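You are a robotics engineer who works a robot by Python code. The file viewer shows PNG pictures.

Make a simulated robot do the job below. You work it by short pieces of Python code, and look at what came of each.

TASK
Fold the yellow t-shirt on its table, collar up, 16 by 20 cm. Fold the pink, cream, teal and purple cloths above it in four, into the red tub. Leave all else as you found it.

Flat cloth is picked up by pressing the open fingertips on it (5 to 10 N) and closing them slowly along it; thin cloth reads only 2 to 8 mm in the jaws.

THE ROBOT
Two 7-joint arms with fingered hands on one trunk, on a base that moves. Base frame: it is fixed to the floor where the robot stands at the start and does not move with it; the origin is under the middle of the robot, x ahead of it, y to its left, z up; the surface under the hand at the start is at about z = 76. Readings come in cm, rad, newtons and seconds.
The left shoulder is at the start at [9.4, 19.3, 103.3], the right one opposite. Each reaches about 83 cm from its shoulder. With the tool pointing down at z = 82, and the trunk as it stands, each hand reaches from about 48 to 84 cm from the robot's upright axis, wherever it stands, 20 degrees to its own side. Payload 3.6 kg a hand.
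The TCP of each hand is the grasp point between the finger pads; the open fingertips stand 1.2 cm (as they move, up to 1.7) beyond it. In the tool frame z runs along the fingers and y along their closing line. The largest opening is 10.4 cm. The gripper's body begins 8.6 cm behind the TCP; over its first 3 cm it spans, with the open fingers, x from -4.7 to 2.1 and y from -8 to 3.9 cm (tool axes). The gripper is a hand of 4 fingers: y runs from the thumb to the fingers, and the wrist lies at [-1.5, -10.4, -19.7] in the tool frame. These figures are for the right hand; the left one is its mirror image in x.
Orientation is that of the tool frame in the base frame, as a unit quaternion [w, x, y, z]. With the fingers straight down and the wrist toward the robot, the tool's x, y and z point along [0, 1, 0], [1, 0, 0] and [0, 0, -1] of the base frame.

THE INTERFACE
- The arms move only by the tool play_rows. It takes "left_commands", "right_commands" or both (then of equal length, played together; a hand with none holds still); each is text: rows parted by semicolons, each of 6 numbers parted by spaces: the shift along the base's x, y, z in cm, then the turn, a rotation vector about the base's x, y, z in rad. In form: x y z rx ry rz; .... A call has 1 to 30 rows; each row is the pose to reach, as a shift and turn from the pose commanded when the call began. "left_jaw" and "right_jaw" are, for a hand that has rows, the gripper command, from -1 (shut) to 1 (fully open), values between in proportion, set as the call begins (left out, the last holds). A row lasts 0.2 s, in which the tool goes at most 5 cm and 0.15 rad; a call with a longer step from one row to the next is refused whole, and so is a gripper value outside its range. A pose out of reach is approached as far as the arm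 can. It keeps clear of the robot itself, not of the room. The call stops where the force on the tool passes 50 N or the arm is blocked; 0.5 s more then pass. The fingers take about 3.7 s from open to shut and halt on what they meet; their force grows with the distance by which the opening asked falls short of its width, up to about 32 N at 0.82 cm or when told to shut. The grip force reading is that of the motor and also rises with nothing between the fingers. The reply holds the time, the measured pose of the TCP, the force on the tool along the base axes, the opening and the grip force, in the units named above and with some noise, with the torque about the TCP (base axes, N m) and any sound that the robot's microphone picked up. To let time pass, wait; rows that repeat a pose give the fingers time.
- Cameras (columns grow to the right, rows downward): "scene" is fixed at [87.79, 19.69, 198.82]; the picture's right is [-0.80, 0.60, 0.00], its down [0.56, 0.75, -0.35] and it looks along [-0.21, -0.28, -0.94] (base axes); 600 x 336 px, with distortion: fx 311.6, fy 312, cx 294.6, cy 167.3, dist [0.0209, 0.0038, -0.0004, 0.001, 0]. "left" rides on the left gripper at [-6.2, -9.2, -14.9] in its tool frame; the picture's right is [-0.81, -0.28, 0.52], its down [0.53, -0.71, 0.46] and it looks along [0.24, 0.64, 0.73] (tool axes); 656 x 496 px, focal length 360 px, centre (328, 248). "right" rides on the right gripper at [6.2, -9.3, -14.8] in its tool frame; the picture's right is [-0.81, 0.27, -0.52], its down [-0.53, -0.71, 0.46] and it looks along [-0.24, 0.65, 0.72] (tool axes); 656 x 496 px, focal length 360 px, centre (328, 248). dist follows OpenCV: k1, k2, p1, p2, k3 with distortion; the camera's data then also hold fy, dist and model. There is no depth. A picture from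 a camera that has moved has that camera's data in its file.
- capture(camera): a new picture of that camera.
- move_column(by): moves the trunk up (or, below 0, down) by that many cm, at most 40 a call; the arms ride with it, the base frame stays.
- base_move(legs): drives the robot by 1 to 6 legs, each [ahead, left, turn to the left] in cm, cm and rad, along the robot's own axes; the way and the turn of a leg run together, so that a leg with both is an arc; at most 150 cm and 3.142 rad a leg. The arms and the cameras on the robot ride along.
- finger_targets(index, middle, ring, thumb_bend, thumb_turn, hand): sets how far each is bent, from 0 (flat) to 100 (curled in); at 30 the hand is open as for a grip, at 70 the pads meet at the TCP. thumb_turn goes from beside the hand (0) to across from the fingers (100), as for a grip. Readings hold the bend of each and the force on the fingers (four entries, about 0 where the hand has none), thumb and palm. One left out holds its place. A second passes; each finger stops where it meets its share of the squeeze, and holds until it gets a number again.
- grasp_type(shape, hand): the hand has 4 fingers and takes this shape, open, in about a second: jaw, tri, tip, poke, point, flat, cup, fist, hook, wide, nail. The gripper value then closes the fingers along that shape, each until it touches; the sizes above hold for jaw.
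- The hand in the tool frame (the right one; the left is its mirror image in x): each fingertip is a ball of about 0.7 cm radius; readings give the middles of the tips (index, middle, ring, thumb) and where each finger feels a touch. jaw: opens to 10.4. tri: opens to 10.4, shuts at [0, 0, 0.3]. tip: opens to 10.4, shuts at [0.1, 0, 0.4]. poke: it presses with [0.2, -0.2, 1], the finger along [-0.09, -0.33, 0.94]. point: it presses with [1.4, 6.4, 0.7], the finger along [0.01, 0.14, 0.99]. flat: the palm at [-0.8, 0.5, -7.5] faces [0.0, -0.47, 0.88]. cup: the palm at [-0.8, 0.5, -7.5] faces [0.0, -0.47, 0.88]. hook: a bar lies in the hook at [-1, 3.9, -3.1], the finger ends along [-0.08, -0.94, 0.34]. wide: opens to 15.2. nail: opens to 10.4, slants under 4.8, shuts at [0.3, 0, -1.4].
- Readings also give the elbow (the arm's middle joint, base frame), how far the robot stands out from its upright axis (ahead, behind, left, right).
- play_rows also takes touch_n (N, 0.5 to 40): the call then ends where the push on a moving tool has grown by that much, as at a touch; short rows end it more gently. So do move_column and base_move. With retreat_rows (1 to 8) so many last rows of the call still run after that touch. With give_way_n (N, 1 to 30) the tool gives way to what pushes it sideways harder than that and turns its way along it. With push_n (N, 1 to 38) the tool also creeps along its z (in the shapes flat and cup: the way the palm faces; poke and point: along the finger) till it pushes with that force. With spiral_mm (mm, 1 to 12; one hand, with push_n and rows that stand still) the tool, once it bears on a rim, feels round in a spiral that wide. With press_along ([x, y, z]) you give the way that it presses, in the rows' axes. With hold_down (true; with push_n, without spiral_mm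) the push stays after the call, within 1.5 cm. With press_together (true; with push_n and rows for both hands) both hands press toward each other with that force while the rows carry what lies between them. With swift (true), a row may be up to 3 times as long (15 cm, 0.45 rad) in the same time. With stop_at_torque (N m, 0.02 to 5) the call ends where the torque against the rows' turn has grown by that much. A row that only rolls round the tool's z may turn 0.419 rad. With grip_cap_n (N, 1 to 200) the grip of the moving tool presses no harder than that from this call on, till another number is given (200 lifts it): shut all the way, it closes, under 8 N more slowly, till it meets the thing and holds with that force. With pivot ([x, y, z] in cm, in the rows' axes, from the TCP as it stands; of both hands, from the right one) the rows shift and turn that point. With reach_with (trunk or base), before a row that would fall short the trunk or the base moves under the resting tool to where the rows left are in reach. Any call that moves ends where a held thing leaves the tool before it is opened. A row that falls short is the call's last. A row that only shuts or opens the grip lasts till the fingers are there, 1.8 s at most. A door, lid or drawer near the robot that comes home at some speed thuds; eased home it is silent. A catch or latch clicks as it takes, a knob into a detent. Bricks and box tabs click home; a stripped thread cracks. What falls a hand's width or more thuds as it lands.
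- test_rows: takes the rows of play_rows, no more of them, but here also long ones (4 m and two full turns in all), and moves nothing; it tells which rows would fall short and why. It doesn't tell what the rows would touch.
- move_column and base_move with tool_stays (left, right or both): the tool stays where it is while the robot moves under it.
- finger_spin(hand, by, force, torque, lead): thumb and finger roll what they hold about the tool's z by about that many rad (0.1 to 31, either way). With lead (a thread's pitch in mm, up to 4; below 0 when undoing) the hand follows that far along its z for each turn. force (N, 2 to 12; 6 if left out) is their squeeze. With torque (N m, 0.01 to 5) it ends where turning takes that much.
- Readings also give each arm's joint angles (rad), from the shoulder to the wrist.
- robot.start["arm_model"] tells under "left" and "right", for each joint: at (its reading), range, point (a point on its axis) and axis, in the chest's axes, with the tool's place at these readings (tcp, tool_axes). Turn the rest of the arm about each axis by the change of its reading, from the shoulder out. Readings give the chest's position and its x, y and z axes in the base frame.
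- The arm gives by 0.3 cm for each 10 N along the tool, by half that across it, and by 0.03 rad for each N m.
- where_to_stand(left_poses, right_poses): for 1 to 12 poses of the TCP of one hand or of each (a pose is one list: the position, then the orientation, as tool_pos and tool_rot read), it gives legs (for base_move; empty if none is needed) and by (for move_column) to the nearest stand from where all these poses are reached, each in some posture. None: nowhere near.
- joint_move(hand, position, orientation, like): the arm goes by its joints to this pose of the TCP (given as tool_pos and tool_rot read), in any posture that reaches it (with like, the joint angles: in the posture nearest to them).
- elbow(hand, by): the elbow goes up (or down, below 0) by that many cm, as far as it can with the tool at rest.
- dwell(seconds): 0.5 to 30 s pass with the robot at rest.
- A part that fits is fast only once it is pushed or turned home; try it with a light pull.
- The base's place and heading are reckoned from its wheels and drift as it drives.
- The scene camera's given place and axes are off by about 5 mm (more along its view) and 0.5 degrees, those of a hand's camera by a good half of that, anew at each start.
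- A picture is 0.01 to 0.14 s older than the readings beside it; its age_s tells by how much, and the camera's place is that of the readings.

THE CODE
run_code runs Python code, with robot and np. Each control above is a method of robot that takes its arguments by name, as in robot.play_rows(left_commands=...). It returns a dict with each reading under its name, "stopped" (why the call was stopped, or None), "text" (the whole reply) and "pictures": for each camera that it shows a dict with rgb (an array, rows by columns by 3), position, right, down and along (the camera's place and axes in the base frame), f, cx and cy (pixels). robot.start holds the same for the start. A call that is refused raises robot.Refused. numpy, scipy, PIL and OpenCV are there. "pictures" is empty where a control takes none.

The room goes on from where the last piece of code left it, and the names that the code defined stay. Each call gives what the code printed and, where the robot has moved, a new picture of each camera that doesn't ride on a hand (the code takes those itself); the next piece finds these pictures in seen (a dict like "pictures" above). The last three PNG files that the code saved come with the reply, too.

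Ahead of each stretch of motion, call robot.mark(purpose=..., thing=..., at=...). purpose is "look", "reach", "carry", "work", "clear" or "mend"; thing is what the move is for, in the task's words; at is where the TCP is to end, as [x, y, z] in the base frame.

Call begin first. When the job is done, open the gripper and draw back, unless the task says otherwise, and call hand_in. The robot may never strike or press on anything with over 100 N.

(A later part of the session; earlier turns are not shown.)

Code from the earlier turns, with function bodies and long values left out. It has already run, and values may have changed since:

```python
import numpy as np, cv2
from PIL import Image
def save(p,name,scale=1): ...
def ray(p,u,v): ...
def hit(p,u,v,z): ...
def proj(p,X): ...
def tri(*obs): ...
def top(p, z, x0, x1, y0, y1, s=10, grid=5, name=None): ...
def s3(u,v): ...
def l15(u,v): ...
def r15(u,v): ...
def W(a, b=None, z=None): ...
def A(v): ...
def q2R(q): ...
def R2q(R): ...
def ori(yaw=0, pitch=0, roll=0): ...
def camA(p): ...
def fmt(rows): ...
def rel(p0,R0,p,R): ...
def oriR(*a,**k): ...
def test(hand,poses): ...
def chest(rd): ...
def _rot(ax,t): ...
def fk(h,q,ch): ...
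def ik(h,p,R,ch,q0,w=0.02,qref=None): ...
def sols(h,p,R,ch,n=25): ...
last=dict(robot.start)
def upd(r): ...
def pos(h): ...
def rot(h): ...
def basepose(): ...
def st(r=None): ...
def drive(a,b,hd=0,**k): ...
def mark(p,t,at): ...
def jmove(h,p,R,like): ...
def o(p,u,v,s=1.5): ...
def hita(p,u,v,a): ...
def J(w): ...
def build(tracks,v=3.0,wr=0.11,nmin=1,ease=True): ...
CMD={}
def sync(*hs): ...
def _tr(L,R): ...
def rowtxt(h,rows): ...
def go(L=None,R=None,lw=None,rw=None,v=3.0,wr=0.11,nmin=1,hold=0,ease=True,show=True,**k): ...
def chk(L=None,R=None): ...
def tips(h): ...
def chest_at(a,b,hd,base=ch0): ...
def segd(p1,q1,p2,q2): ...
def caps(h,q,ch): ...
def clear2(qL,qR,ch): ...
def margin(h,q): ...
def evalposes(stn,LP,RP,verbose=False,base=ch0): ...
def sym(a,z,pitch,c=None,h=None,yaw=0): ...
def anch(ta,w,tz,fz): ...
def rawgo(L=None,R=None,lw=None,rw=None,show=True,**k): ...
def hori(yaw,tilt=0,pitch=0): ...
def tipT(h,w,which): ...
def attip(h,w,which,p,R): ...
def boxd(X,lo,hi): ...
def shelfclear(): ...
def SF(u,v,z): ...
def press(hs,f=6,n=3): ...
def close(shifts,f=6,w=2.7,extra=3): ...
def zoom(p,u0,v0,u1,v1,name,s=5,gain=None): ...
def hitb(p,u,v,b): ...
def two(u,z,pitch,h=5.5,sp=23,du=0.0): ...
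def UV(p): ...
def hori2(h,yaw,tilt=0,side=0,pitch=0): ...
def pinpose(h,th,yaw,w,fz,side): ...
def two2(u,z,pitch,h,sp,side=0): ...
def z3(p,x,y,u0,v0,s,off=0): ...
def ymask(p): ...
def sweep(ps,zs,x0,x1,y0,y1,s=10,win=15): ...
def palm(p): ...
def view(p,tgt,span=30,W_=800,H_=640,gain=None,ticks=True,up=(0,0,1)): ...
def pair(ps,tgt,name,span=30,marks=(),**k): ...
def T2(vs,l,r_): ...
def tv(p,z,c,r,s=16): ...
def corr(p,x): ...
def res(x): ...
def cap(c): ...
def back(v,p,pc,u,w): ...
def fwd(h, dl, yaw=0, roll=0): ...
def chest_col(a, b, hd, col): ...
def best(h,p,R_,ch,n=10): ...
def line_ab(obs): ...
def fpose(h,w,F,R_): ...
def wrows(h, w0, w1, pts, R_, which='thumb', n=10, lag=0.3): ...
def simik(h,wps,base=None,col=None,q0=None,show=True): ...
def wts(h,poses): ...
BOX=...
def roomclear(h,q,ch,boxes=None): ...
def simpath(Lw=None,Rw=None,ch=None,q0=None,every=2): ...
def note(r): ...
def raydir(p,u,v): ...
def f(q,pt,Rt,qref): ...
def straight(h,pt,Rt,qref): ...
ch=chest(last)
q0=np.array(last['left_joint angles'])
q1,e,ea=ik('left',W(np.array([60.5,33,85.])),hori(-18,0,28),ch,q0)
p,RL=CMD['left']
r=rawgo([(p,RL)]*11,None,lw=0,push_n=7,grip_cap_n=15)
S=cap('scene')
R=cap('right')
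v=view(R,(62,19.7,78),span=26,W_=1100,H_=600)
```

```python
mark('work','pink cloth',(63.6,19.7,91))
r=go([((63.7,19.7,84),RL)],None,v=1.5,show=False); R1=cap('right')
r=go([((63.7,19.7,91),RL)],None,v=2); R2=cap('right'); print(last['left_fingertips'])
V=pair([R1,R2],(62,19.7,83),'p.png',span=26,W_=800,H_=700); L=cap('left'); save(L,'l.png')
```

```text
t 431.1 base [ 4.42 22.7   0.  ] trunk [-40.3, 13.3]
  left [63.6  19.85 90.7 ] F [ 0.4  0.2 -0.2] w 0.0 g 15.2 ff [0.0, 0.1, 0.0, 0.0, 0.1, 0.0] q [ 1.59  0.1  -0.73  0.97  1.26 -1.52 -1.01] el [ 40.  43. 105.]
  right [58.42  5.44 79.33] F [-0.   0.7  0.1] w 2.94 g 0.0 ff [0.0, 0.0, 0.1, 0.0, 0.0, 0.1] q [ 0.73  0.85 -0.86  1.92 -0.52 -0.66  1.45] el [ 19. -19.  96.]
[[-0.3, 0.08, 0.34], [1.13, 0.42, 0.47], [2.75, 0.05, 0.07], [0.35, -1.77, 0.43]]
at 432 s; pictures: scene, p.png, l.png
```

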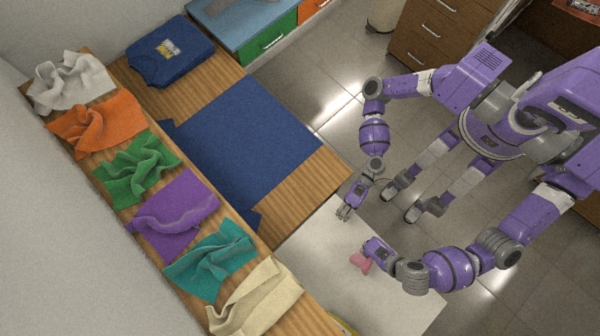

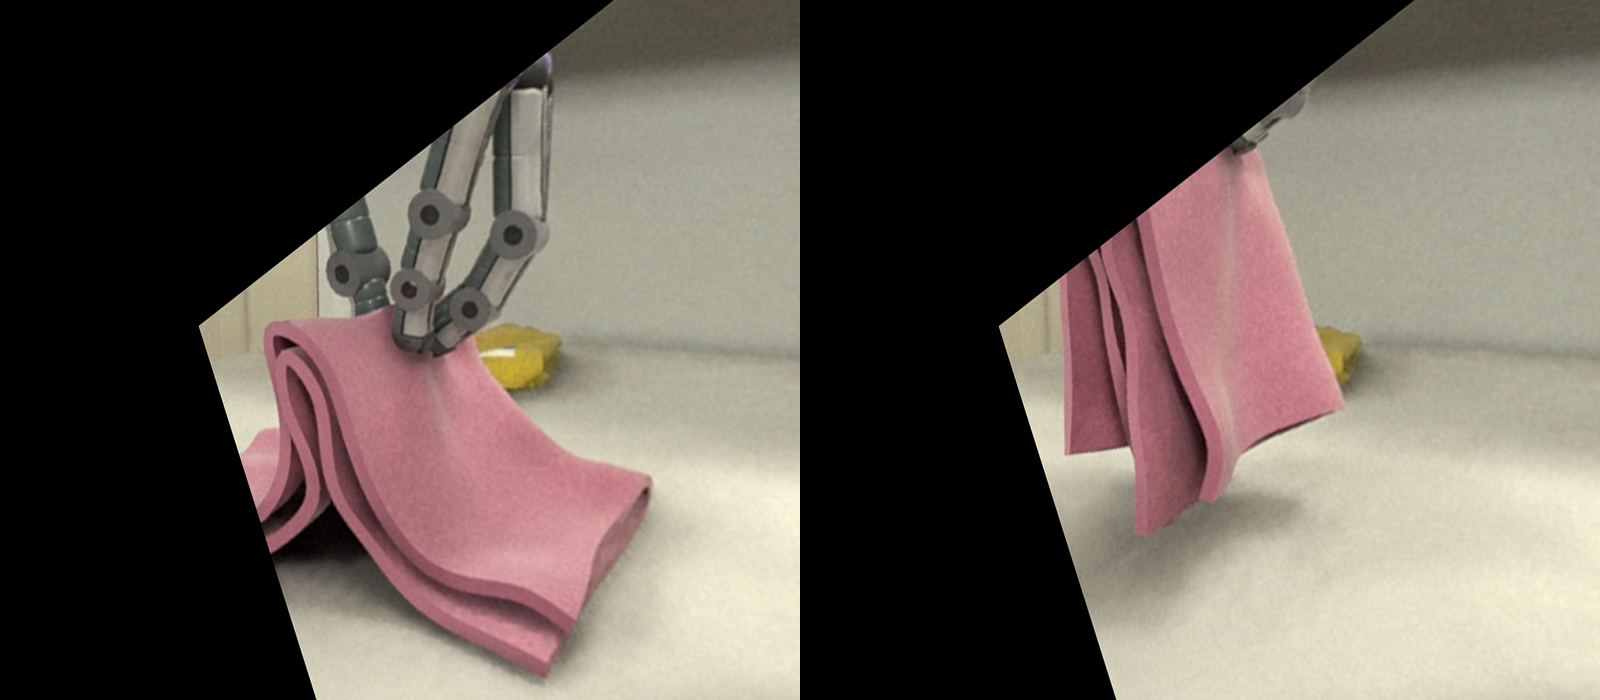

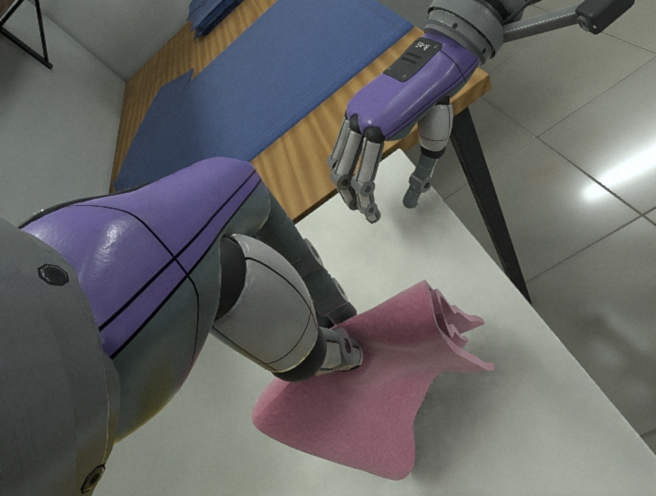

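```python
Lw=[((64,26,100),hori(-65,0,10)),((65,35,113),hori(-28,0,22)),((65,42,124.5),hori(0,0,28))]
Rw=[((59,5,93),fwd('right',52,18,0)),((61,8,109),fwd('right',50,26,0)),((62,12,123),fwd('right',48,33,0))]
qq=simpath(Lw,Rw,every=4); r=chk(Lw,Rw)
for base in (26,29):
    print(base); simik('left',[((91,42.5,123.5),hori(0,0,22)),((101,42.5,118),hori(0,0,15)),((103.5,42.5,114),hori(0,0,15))],(base,22.7,0),14.7,q0=qq['left'])
```

```text
left [64. 20. 92.] [ 1.58  0.13 -0.71  1.05  1.25 -1.51 -0.94] 0.0 0.0 (14.4, 'white', 3)
left [ 64.  26. 100.] [ 1.5   0.35 -0.6   1.58  1.04 -1.49 -0.39] 0.0 0.0 (21.2, 'shelf', 2)
left [ 65.  33. 110.] [ 1.53  0.45 -0.46  1.84  0.8  -1.55  0.04] 0.0 0.0 (20.4, 'shelf', 3)
left [ 65.  40. 121.] [ 1.69  0.48 -0.37  1.89  0.58 -1.74  0.38] 0.0 0.0 (23.3, 'tub', 3)
left [ 65.  42. 124.] [ 1.77  0.47 -0.36  1.86  0.51 -1.8   0.46] 0.0 0.0 (24.0, 'tub', 3)
right [58.  5. 81.] [ 0.75  0.88 -0.86  1.96 -0.48 -0.67  1.43] 0.0 0.0 (2.9, 'white', 3)
right [59.  5. 94.] [ 1.02  1.13 -0.89  2.19 -0.07 -0.64  1.25] 0.0 0.0 (15.8, 'white', 3)
right [ 61.   7. 105.] [ 1.41  1.17 -0.94  2.23  0.45 -0.67  0.97] 0.0 0.0 (25.4, 'shelf', 3)
right [ 62.  11. 119.] [ 1.81  1.04 -0.93  2.1   0.95 -0.8   0.67] 0.0 0.0 (25.3, 'shelf', 3)
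right [ 62.  12. 123.] [ 1.92  0.97 -0.92  2.02  1.07 -0.86  0.59] 0.0 0.0 (26.7, 'shelf', 3)
every row is in reach
26
left [ 91.   42.5 123.5] q [ 1.83  0.43 -0.4   1.63  0.51 -1.75  0.4 ] err 0.0 0.0 m [0.26 6.  ]
left [101.   42.5 118. ] q [ 1.94  0.28 -0.48  1.03  0.47 -1.45  0.24] err 0.0 0.0 m [0.56 6.  ]
left [103.5  42.5 114. ] q [ 1.91  0.26 -0.49  0.91  0.46 -1.32  0.21] err 0.0 0.0 m [0.66 2.  ]
29
left [ 91.   42.5 123.5] q [ 1.8   0.45 -0.38  1.75  0.54 -1.84  0.44] err 0.0 0.0 m [0.17 6.  ]
left [101.   42.5 118. ] q [ 1.87  0.34 -0.46  1.24  0.49 -1.56  0.29] err 0.0 0.0 m [0.45 6.  ]
left [103.5  42.5 114. ] q [ 1.82  0.32 -0.48  1.15  0.47 -1.44  0.28] err 0.0 0.0 m [0.57 6.  ]
at 433 s; pictures: scene
```

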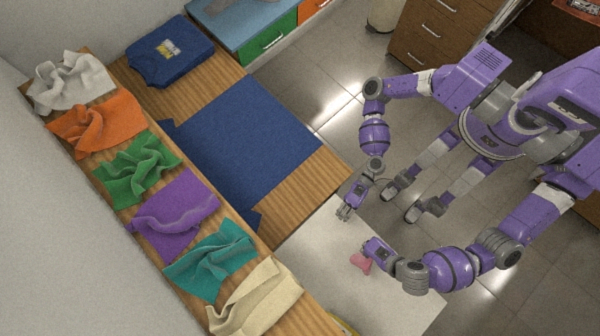

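```python
mark('carry','pink cloth',(103,42.5,114))
r=go(Lw,Rw,v=3.5,wr=0.12); note(r)
Lt0=cap('left')
r=drive(25,22.7,0); note(r); sync(); st(r); print(last['left_fingertips'])
L=cap('left'); R=cap('right'); Image.fromarray(np.hstack([L['rgb'],R['rgb']])).save('lr.png')
V=pair([L,R],(97,42.5,117),'p.png',span=34,W_=800,H_=640)
```

```text
t 437.1 base [ 4.42 22.7   0.  ] trunk [-40.3, 13.3]
  left [ 64.91  42.09 124.17] F [0.  0.2 0. ] w 0.0 g 14.9 ff [0.1, 0.0, 0.0, 0.1, 0.0, 0.0] q [ 1.78  0.51 -0.4   1.87  0.55 -1.78  0.5 ] el [ 39.  56. 112.]
  right [ 62.05  11.98 123.02] F [-0.   0.6  0.4] w 2.94 g 0.0 ff [0.1, 0.0, 0.1, 0.0, 0.0, 0.0] q [ 1.95  0.97 -0.94  2.02  1.07 -0.86  0.61] el [ 31. -21. 116.]
NOTE: ["left joints allow a turn about the tool's z of: [2.269, -0.524]", "right joints allow a turn about the tool's z of: [2.443, -3.316]"]
t 439.7 base [24.26 22.21 -0.  ] trunk [-40.1, 13.5]
  left [ 85.06  41.79 124.18] F [0.3 0.2 0.5] w 0.0 g 15.3 ff [0.0, 0.1, 0.0, 0.0, 0.1, 0.0] q [ 1.78  0.52 -0.4   1.87  0.55 -1.78  0.5 ] el [ 59.  56. 112.]
  right [ 82.05  11.68 123.03] F [-0.3  0.4  0.6] w 2.94 g 0.0 ff [0.0, 0.1, 0.1, 0.0, 0.1, 0.0] q [ 1.95  0.97 -0.94  2.02  1.08 -0.85  0.59] el [ 51. -21. 116.]
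[[-0.29, -0.18, 0.18], [1.15, 0.38, 0.63], [2.82, 0.17, 0.13], [1.14, -1.76, 0.32]]
at 440 s; pictures: scene, lr.png, p.png
```

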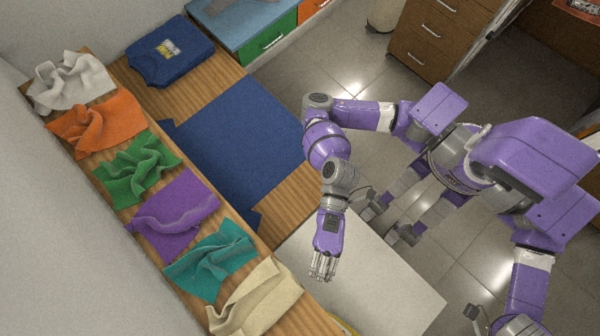

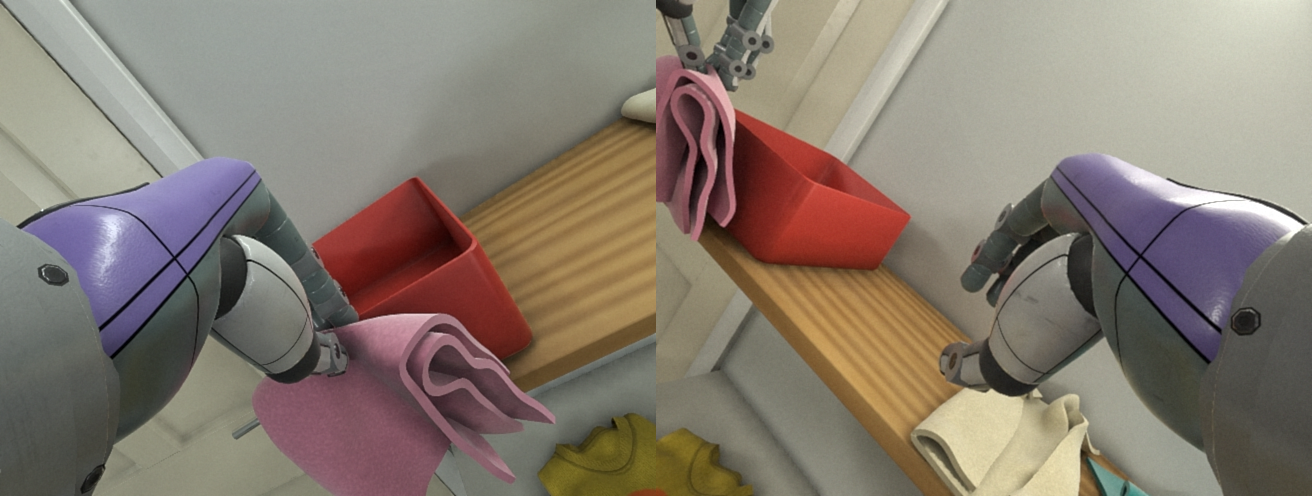

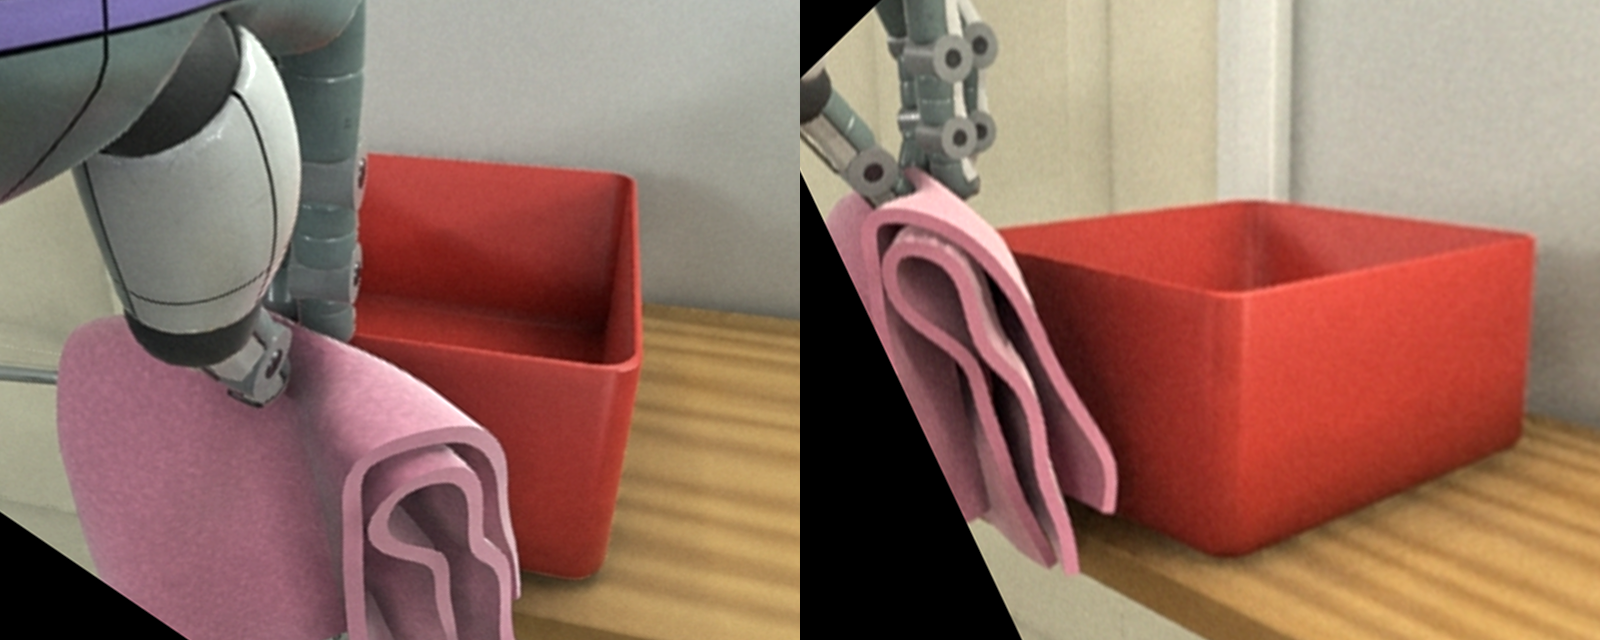

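```python
nr=T2(V,(632,366),(1232,294)); fr=T2(V,(630,177),(1533,238)); print('near right',nr,'far right',fr)
zr=(nr[0][2]+fr[0][2])/2
print('far left',hit(V[1],1258-800,201,zr),'near left?',hit(V[1],1003-800,228,zr), 'far rim L',hit(V[0],368,154,zr),'near rim L',hit(V[0],356,338,zr))
print('bottom nr',T2(V,(590,578),(1222,556)))
top(L,zr,85,113,28,56,s=25,name='a.png'); save(Lt0,'l.png')
```

```text
near right (array([ 90.1,  33.6, 120.5]), [0.0, 0.0]) far right (array([107.9,  33.4, 120.4]), [0.0, 0.0])
far left [107.81305192  49.62234148 120.45      ] near left? [ 92.79161929  50.84917213 120.45      ] far rim L [108.13577432  47.04162558 120.45      ] near rim L [ 89.71810803  42.14538865 120.45      ]
bottom nr (array([ 89.9,  33.7, 111.4]), [0.06, 0.06])
at 440 s; pictures: a.png, l.png
```

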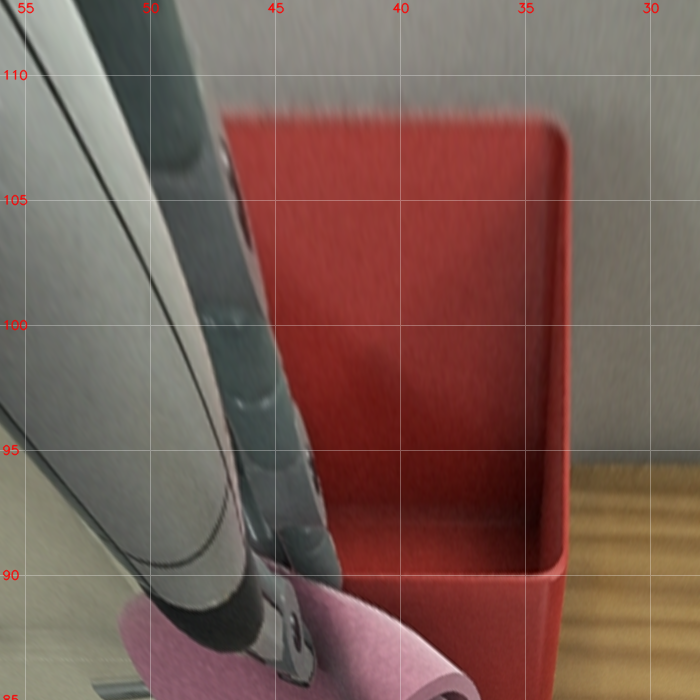

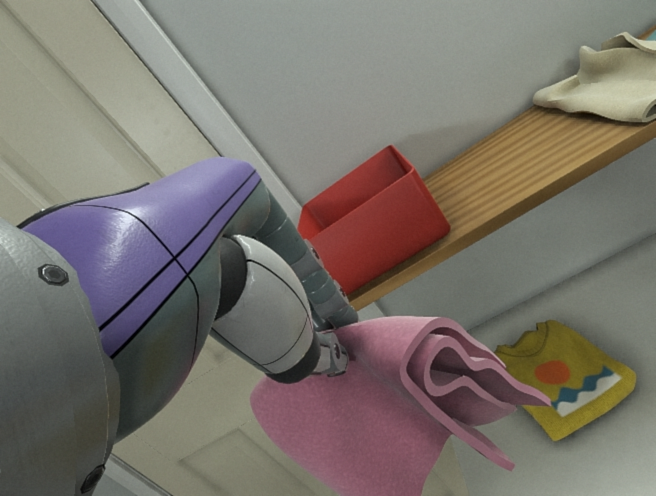

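```python
BOX['tub']=([89.8,33.2,111],[108.4,51.3,120.4])
Lw=[((89,41.5,124),hori(0,0,26)),((94,41.4,123.3),hori(0,0,22)),((98.5,41.4,121.5),hori(0,0,17)),((101.7,41.4,118.5),hori(0,0,14))]
Lw2=[((103.3,41.4,116),hori(0,0,14)),((103.7,41.4,114.4),hori(0,0,14))]
r=chk(Lw+Lw2,None)
if 'every row' in r['text']:
    r=go(Lw,None,v=1.8,show=False); note(r)
    La=cap('left'); Ra=cap('right')
    r=go(Lw2,None,v=1.2,touch_n=4); note(r); print(last['left_fingertips'])
    L=cap('left'); R=cap('right'); Image.fromarray(np.hstack([La['rgb'],L['rgb']])).save('lr.png')
    V=pair([Ra,R],(99,42.5,120),'p.png',span=34,W_=800,H_=640)
```

```text
every row is in reach
NOTE: ["left joints allow a turn about the tool's z of: [0.349, -0.698]"]
t 446.7 base [24.29 22.2  -0.  ] trunk [-40.1, 13.5]
  left [103.74  41.39 114.49] F [0.5 0.4 3.1] w 0.0 g 15.4 ff [0.0, 0.1, 0.0, 0.1, 0.0, 0.1] q [ 2.06  0.18 -0.53  0.59  0.48 -1.19  0.14] el [ 62.  45. 119.]
  right [ 82.1   11.69 123.01] F [-0.1  0.4  0.5] w 2.94 g 0.0 ff [0.1, 0.1, 0.0, 0.1, 0.0, 0.1] q [ 1.95  0.97 -0.94  2.02  1.08 -0.85  0.59] el [ 51. -21. 116.]
NOTE: ["left joints allow a turn about the tool's z of: [0.175, -0.524]"]
[[-0.24, -0.36, 0.12], [0.96, 0.4, 0.5], [2.82, 0.19, 0.01], [0.94, -1.78, 0.28]]
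at 447 s; pictures: scene, lr.png, p.png
```

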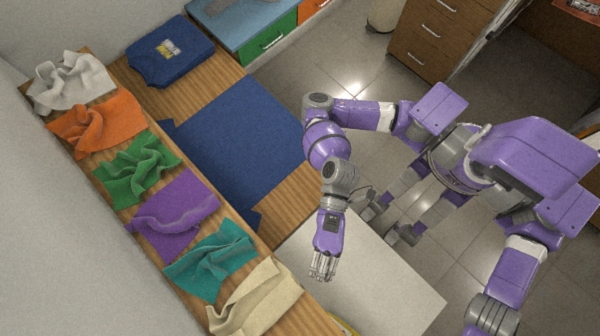

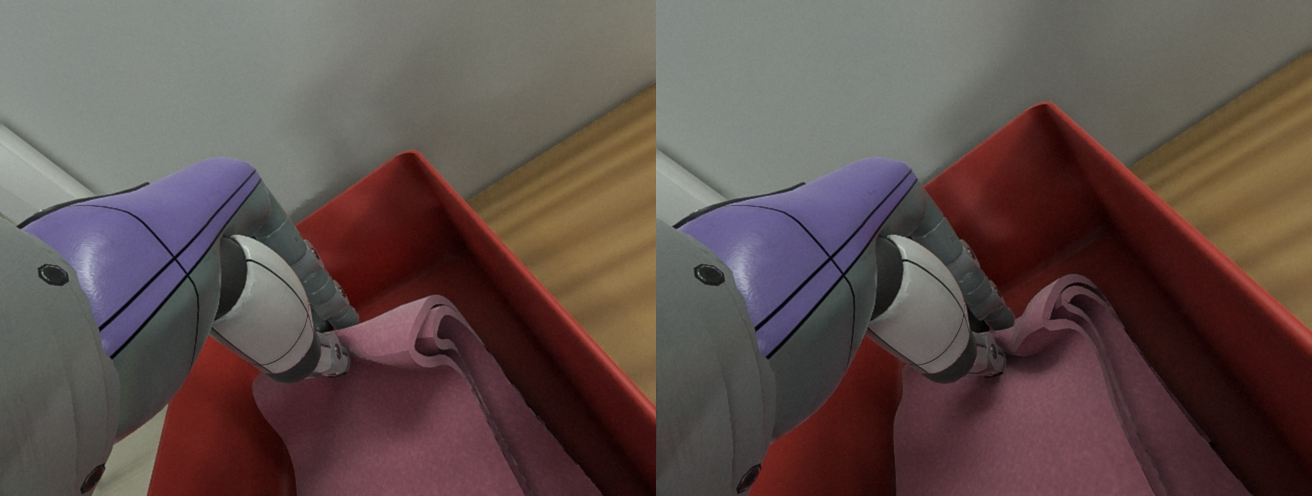

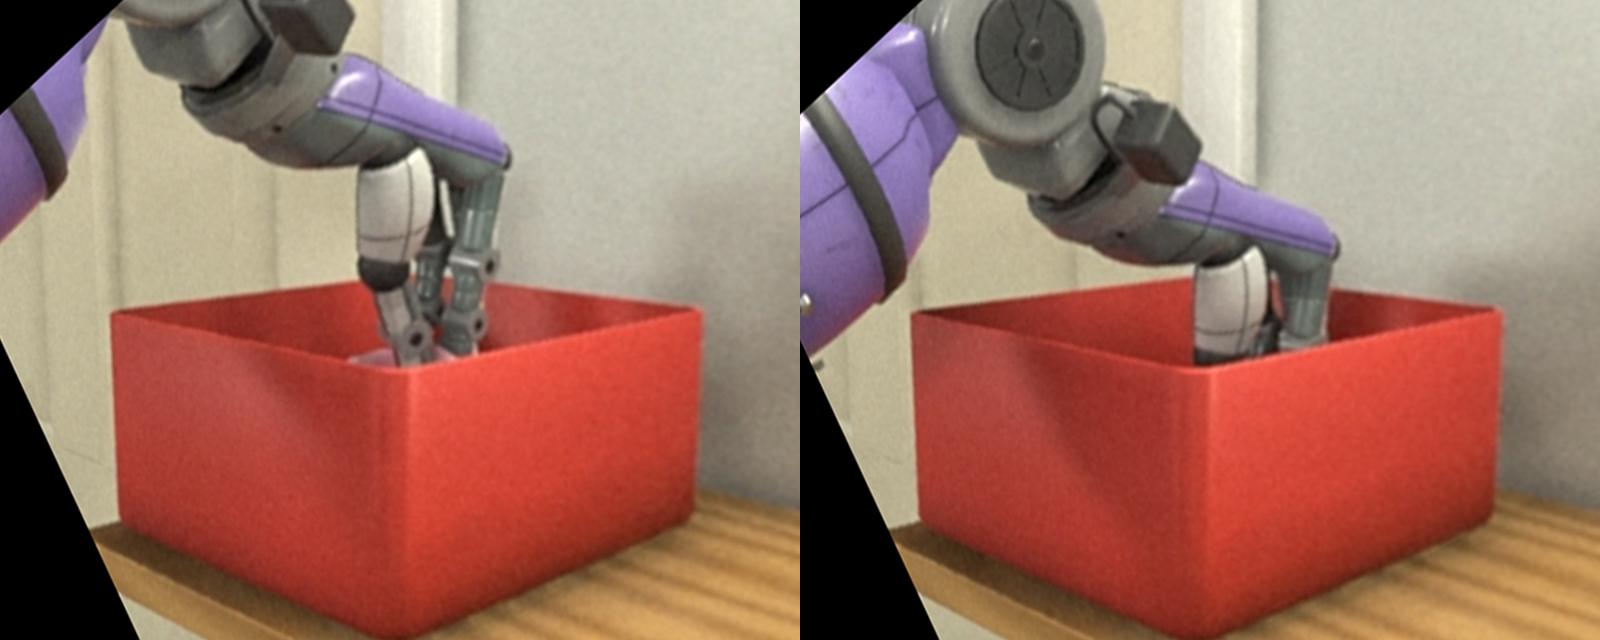

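```python
mark('clear','pink cloth',(96,41,128))
p,RL=CMD['left']
rows=[(p+np.array([-0.2,0,0.9])*min(1,(i+1)/5),RL) for i in range(6)]
r=rawgo(rows,None,lw=2.8,show=False); print(last['left_width'])
if last['left_width']>2.2:
    r=go([((103.2,41.4,118),RL)],None,v=1.5,show=False); La=cap('left')
    r=go([((101,41.4,123.5),hori(0,0,14)),((96,41.4,126),hori(0,0,14))],None,v=2.5); note(r)
    L=cap('left'); Image.fromarray(np.hstack([La['rgb'],L['rgb']])).save('lr.png')
    im=top(L,113,87,111,30,54,s=30); Image.fromarray(np.clip(im*1.7,0,255).astype(np.uint8)).save('a.png')
```

```text
2.9
t 450.6 base [24.29 22.2  -0.  ] trunk [-40.1, 13.5]
  left [ 96.01  41.4  126.07] F [0.8 0.1 0.7] w 2.89 g 0.0 ff [0.0, 0.0, 0.1, 0.1, 0.0, 0.0] q [ 2.14  0.27 -0.5   0.97  0.52 -1.59  0.24] el [ 62.  48. 122.]
  right [ 82.14  11.67 123.05] F [-0.2  0.6  0.7] w 2.94 g 0.0 ff [0.0, 0.0, 0.1, 0.0, 0.0, 0.0] q [ 1.95  0.97 -0.94  2.02  1.08 -0.85  0.59] el [ 51. -21. 116.]
NOTE: ["left joints allow a turn about the tool's z of: [0.698, -0.873]"]
at 451 s; pictures: scene, lr.png, a.png
```

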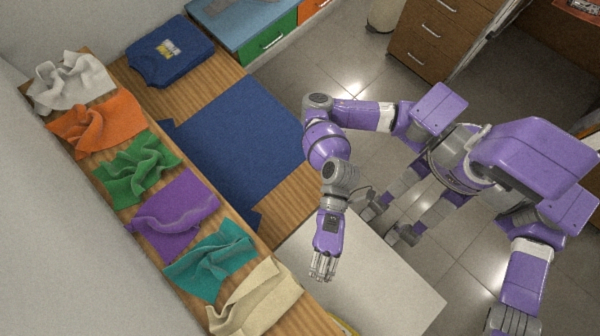

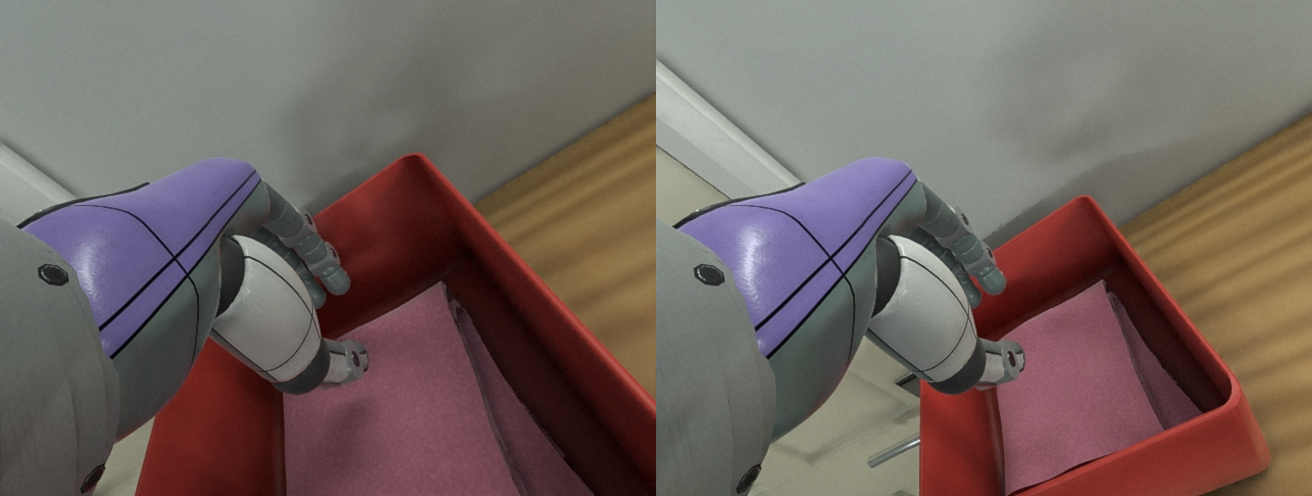

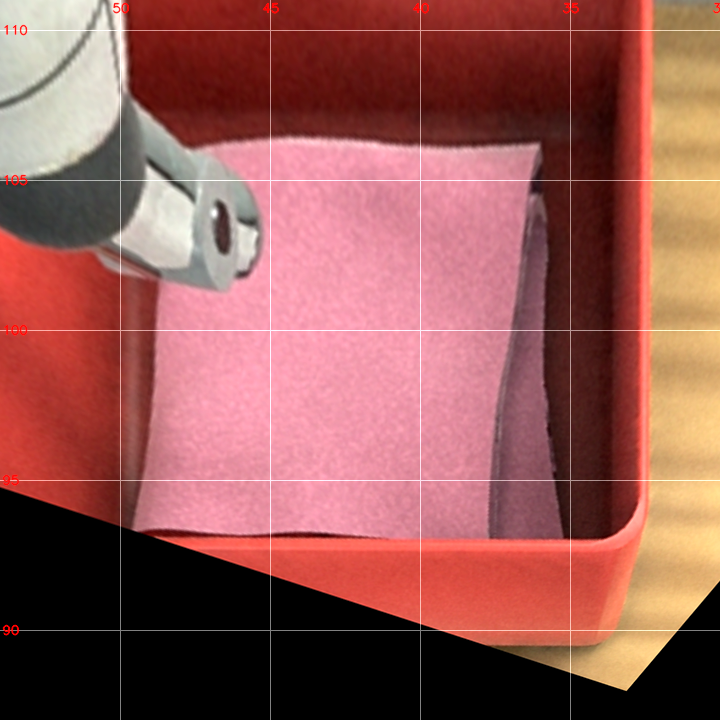

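```python
S=cap('scene'); top(S,111.8,84,116,-40,22,s=22,name='s.png')
R=cap('right'); im=top(R,112,84,116,-10,22,s=25); Image.fromarray(im).save('a.png'); save(R,'r.png')
```

```text
at 451 s; pictures: s.png, a.png, r.png
```

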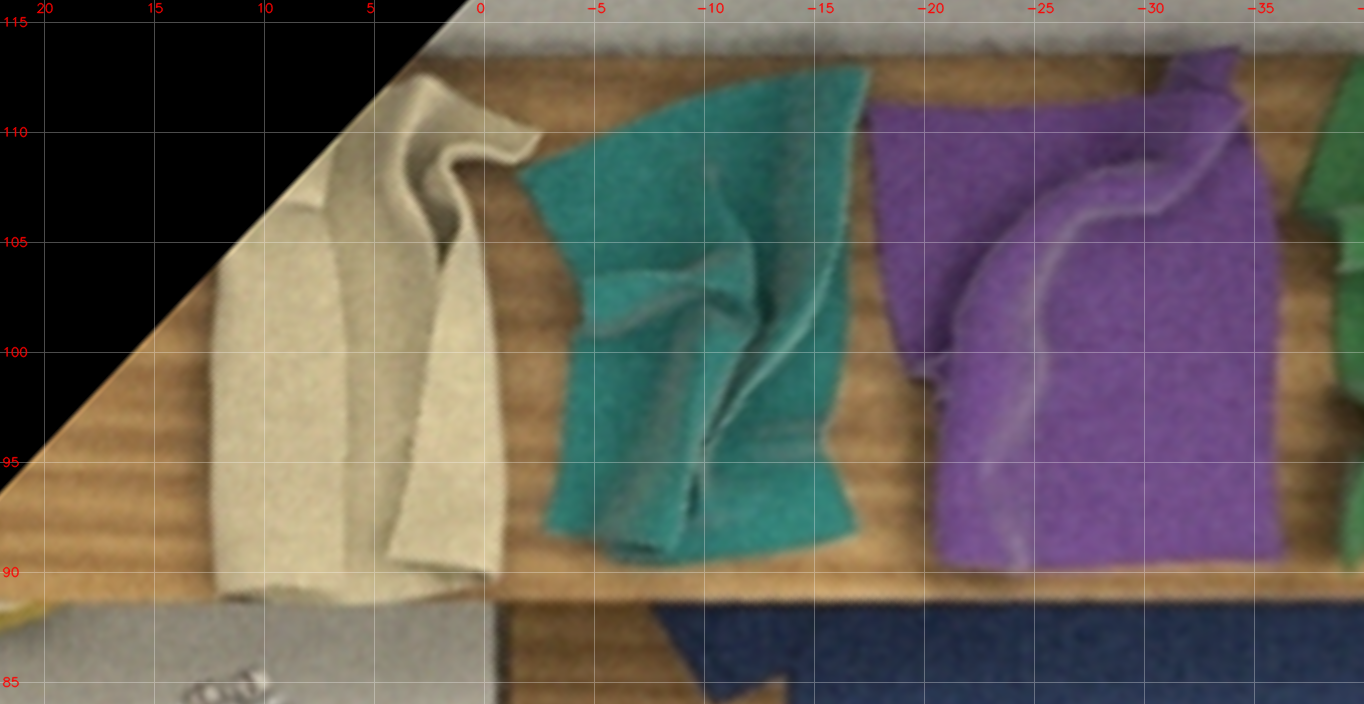

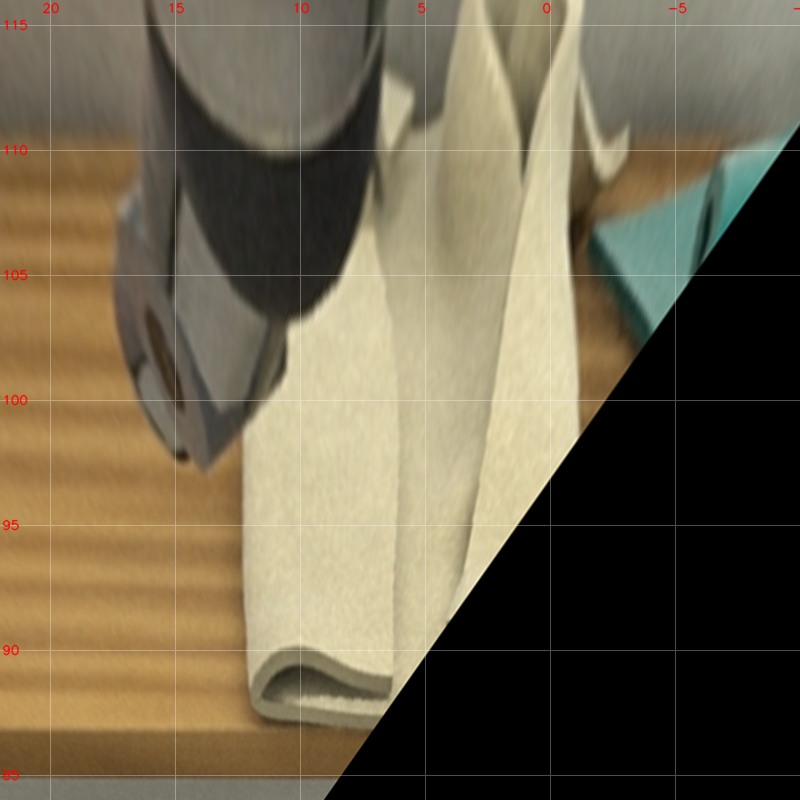

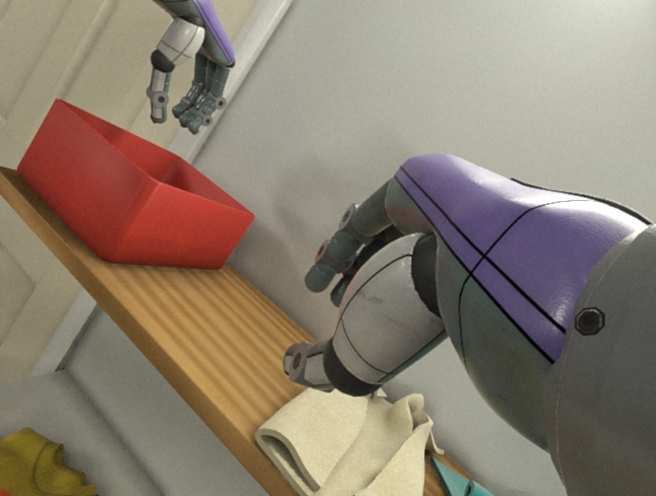

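```python
mark('reach','cream cloth',(101,4.5,114))
r=drive(24.3,12.5,0); note(r); sync(); st(r)
S=cap('scene'); top(S,111.8,78,116,-20,30,s=20,name='s.png')
RR=fwd('right',52,12,0); w=2.0
Rw=[((90,3.5,120),fwd('right',50,22,0)),attip('right',w,'thumb',(98,4.4,116),RR),attip('right',w,'thumb',(99.8,4.4,113.0),RR)]
Lw=[((88,29,124),hori(-5,0,35)),((84,27,120),fwd('left',35,-15,0)),((82,26,117),fwd('left',20,-20,-5))]
qq=simpath(Lw,Rw,every=4); r=chk(Lw,Rw)
print(tips('right').round(1))
```

```text
t 452.4 base [24.04 12.78  0.  ] trunk [-40.2, 13.5]
  left [ 95.9   32.03 125.91] F [0.5 0.2 0. ] w 2.89 g 0.1 ff [0.0, 0.0, 0.0, 0.1, 0.0, 0.0] q [ 2.14  0.26 -0.5   0.96  0.52 -1.59  0.23] el [ 61.  39. 122.]
  right [ 82.1    2.26 122.99] F [-0.2  0.5  0.6] w 2.94 g 0.0 ff [0.0, 0.0, 0.0, 0.0, 0.0, 0.0] q [ 1.94  0.97 -0.94  2.02  1.08 -0.85  0.59] el [ 51. -31. 116.]
left [ 95.  32. 126.] [ 2.07  0.3  -0.49  1.13  0.52 -1.62  0.28] 0.0 0.0 (3.8, 'tub', 3)
left [ 87.  28. 123.] [ 1.62  0.49 -0.39  1.98  0.44 -1.52  0.46] 0.0 0.0 (3.6, 'tub', 3)
left [ 83.  26. 118.] [ 1.08  0.57 -0.23  2.26  0.35 -0.86  0.42] 0.0 0.0 (6.5, 'tub', 3)
left [ 82.  26. 117.] [ 0.94  0.59 -0.21  2.25  0.33 -0.6   0.37] 0.0 0.0 (6.9, 'shelf', 3)
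right [ 83.   2. 123.] [ 1.94  0.95 -0.95  2.    1.04 -0.86  0.62] 0.0 0.0 (10.9, 'shelf', 3)
right [ 93.   4. 119.] [ 1.94  0.69 -1.04  1.71  0.72 -0.94  0.74] 0.0 0.0 (6.4, 'shelf', 3)
right [101.   5. 116.] [ 1.95  0.48 -1.1   1.35  0.57 -0.87  0.75] 0.0 0.0 (3.0, 'shelf', 3)
right [101.   5. 114.] [ 1.92  0.47 -1.11  1.33  0.55 -0.84  0.76] 0.0 0.0 (1.5, 'shelf', 3)
every row is in reach
[[ 83.4   3.8 124.1]
 [ 84.4   2.3 124.1]
 [ 85.    0.8 124.5]
 [ 80.8   1.4 121.2]]
at 452 s; pictures: scene, s.png
```

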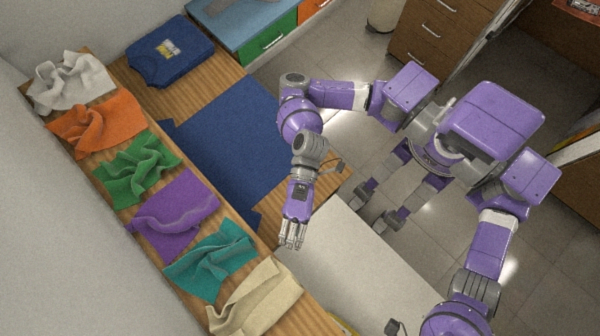

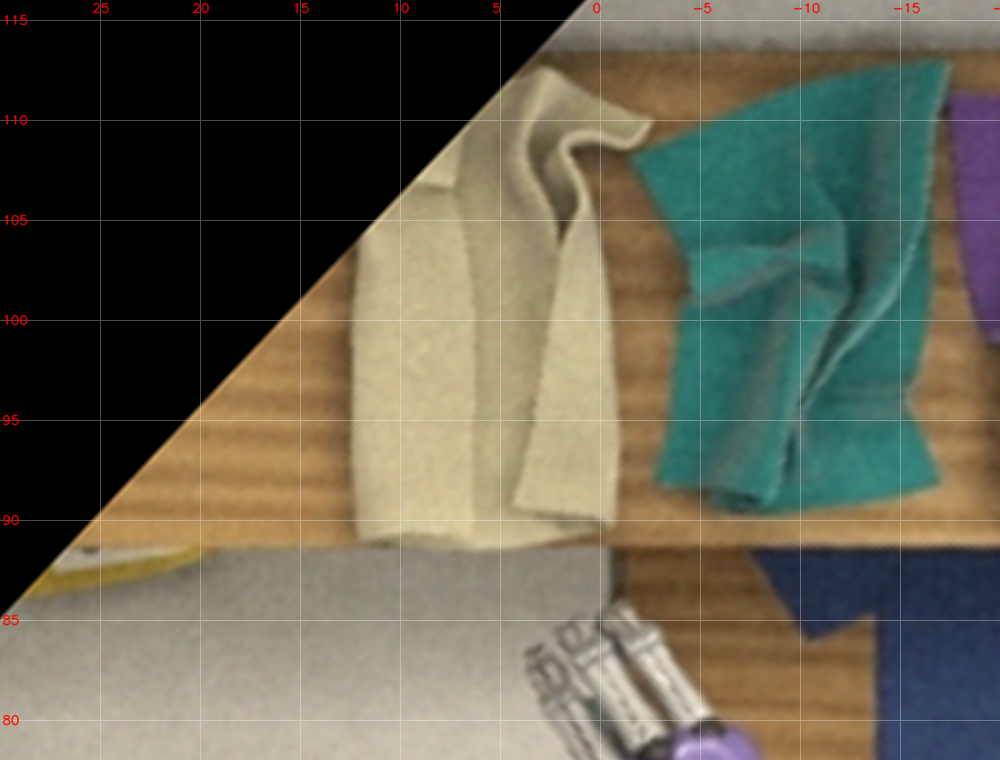

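```python
OFF=np.array([-0.9,0.5,0])   # scene -> odometry
Rw=[((90,3.8,120),fwd('right',50,22,0)),attip('right',w,'thumb',(98,4.8,115.5),RR),attip('right',w,'thumb',(99.4,4.8,112.9),RR)]
Lw=[((87,29,124),hori(-5,0,35)),((82,27,120),fwd('left',35,-15,0)),((80,27,116),fwd('left',20,-20,-5))]
r=go(Lw,Rw,lw=4.2,rw=w,v=3,show=False); note(r)
r=go(None,[attip('right',w,'thumb',(99.4,4.8,111.5),RR)],v=0.3,touch_n=2.0,ease=False); print(tips('right').round(2))
L=cap('left'); R=cap('right'); Image.fromarray(np.hstack([L['rgb'],R['rgb']])).save('lr.png')
```

```text
NOTE: ["left joints allow a turn about the tool's z of: [0.524, -1.047]", "right joints allow a turn about the tool's z of: [1.745, -0.524]"]
t: 456.8
left_tool_pos: [76.23, 36.37, 116.0]
left_tool_rot: [0.435, 0.664, 0.48, 0.375]
left_wrist_force: [-0.7, -0.3, 1.0]
left_torque: [0.04, 0.14, 0.04]
left_width: 4.14
left_grip_force: 0.1
left_shape: jaw
left_bend: [54.0, 54.0, 54.0, 55.0, 100.0]
left_finger forces: [0.0, 0.0, 0.1, 0.1, 0.0, 0.1]
left_fingertips: [[-0.64, 2.81, 0.42], [1.13, 2.81, 0.39], [2.72, 2.92, -0.04], [-0.01, -2.89, 0.29]]
left_joint angles: [0.845, 0.63, -0.155, 2.316, 0.337, -0.569, 0.391]
left_elbow: [36.6, 54.7, 93.9]
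right_tool_pos: [99.23, 17.06, 113.47]
right_tool_rot: [0.19, 0.549, 0.77, 0.265]
right_wris
STOPPED: stopped in row 5 (right hand): the force on the tool changed by as much as was asked; the commanded pose now lies on the row's line, as far along as the tool got
t 456.8 base [24.04 12.75  0.  ] trunk [-40.2, 13.5]
  left [ 80.04  26.98 116.  ] F [-0.7 -0.2  1. ] w 4.14 g 0.1 ff [0.0, 0.0, 0.1, 0.1, 0.0, 0.1] q [ 0.84  0.63 -0.16  2.32  0.34 -0.57  0.39] el [43. 50. 94.]
  right [100.56   5.06 113.47] F [0.2 0.5 1.1] w 2.04 g 0.1 ff [0.0, 0.0, 0.1, 0.0, 0.0, 0.0] q [ 1.89  0.47 -1.08  1.36  0.51 -0.86  0.77] el [ 60. -18. 113.]
[[102.05   5.93 114.22]
 [102.3    4.28 114.23]
 [102.51   2.57 114.6 ]
 [ 99.37   4.79 112.21]]
at 457 s; pictures: scene, lr.png
```

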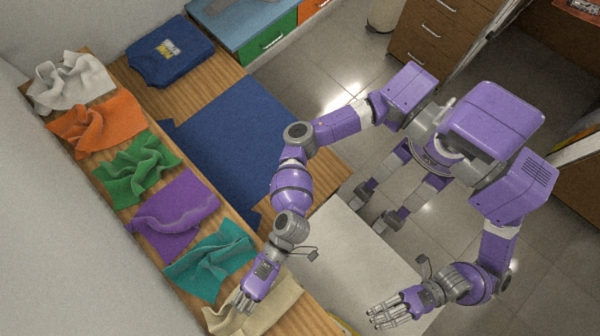

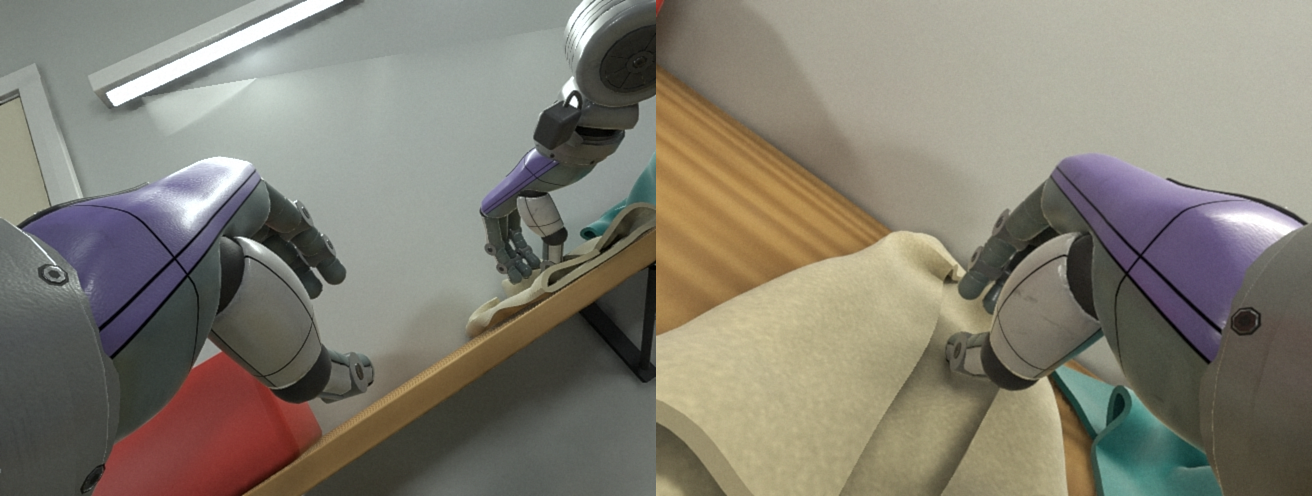

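```python
mark('work','cream cloth',(100.5,12,113.4))
p=pos('right').copy()
r=go(None,[(p+[0,0.5,-0.1],RR),(p+[0,7,-0.1],RR)],v=1.5); note(r)
S=cap('scene'); top(S,111.8,78,116,-20,30,s=20,name='s.png')
L=cap('left'); R=cap('right'); Image.fromarray(np.hstack([L['rgb'],R['rgb']])).save('lr.png')
```

```text
t 458.6 base [24.04 12.75  0.  ] trunk [-40.2, 13.5]
  left [ 80.01  26.98 116.01] F [-0.9 -0.1  1.3] w 4.14 g 0.1 ff [0.1, 0.0, 0.0, 0.1, 0.1, 0.0] q [ 0.84  0.63 -0.16  2.32  0.34 -0.57  0.39] el [43. 50. 94.]
  right [100.55  12.09 113.45] F [-0.5 -0.5  3.3] w 2.0 g 0.1 ff [0.0, 0.1, 0.0, 0.0, 0.1, 0.0] q [ 1.9   0.29 -1.09  1.28  0.4  -0.92  0.84] el [ 62. -13. 113.]
NOTE: ["right joints allow a turn about the tool's z of: [1.396, -1.222]"]
at 459 s; pictures: scene, s.png, lr.png
```

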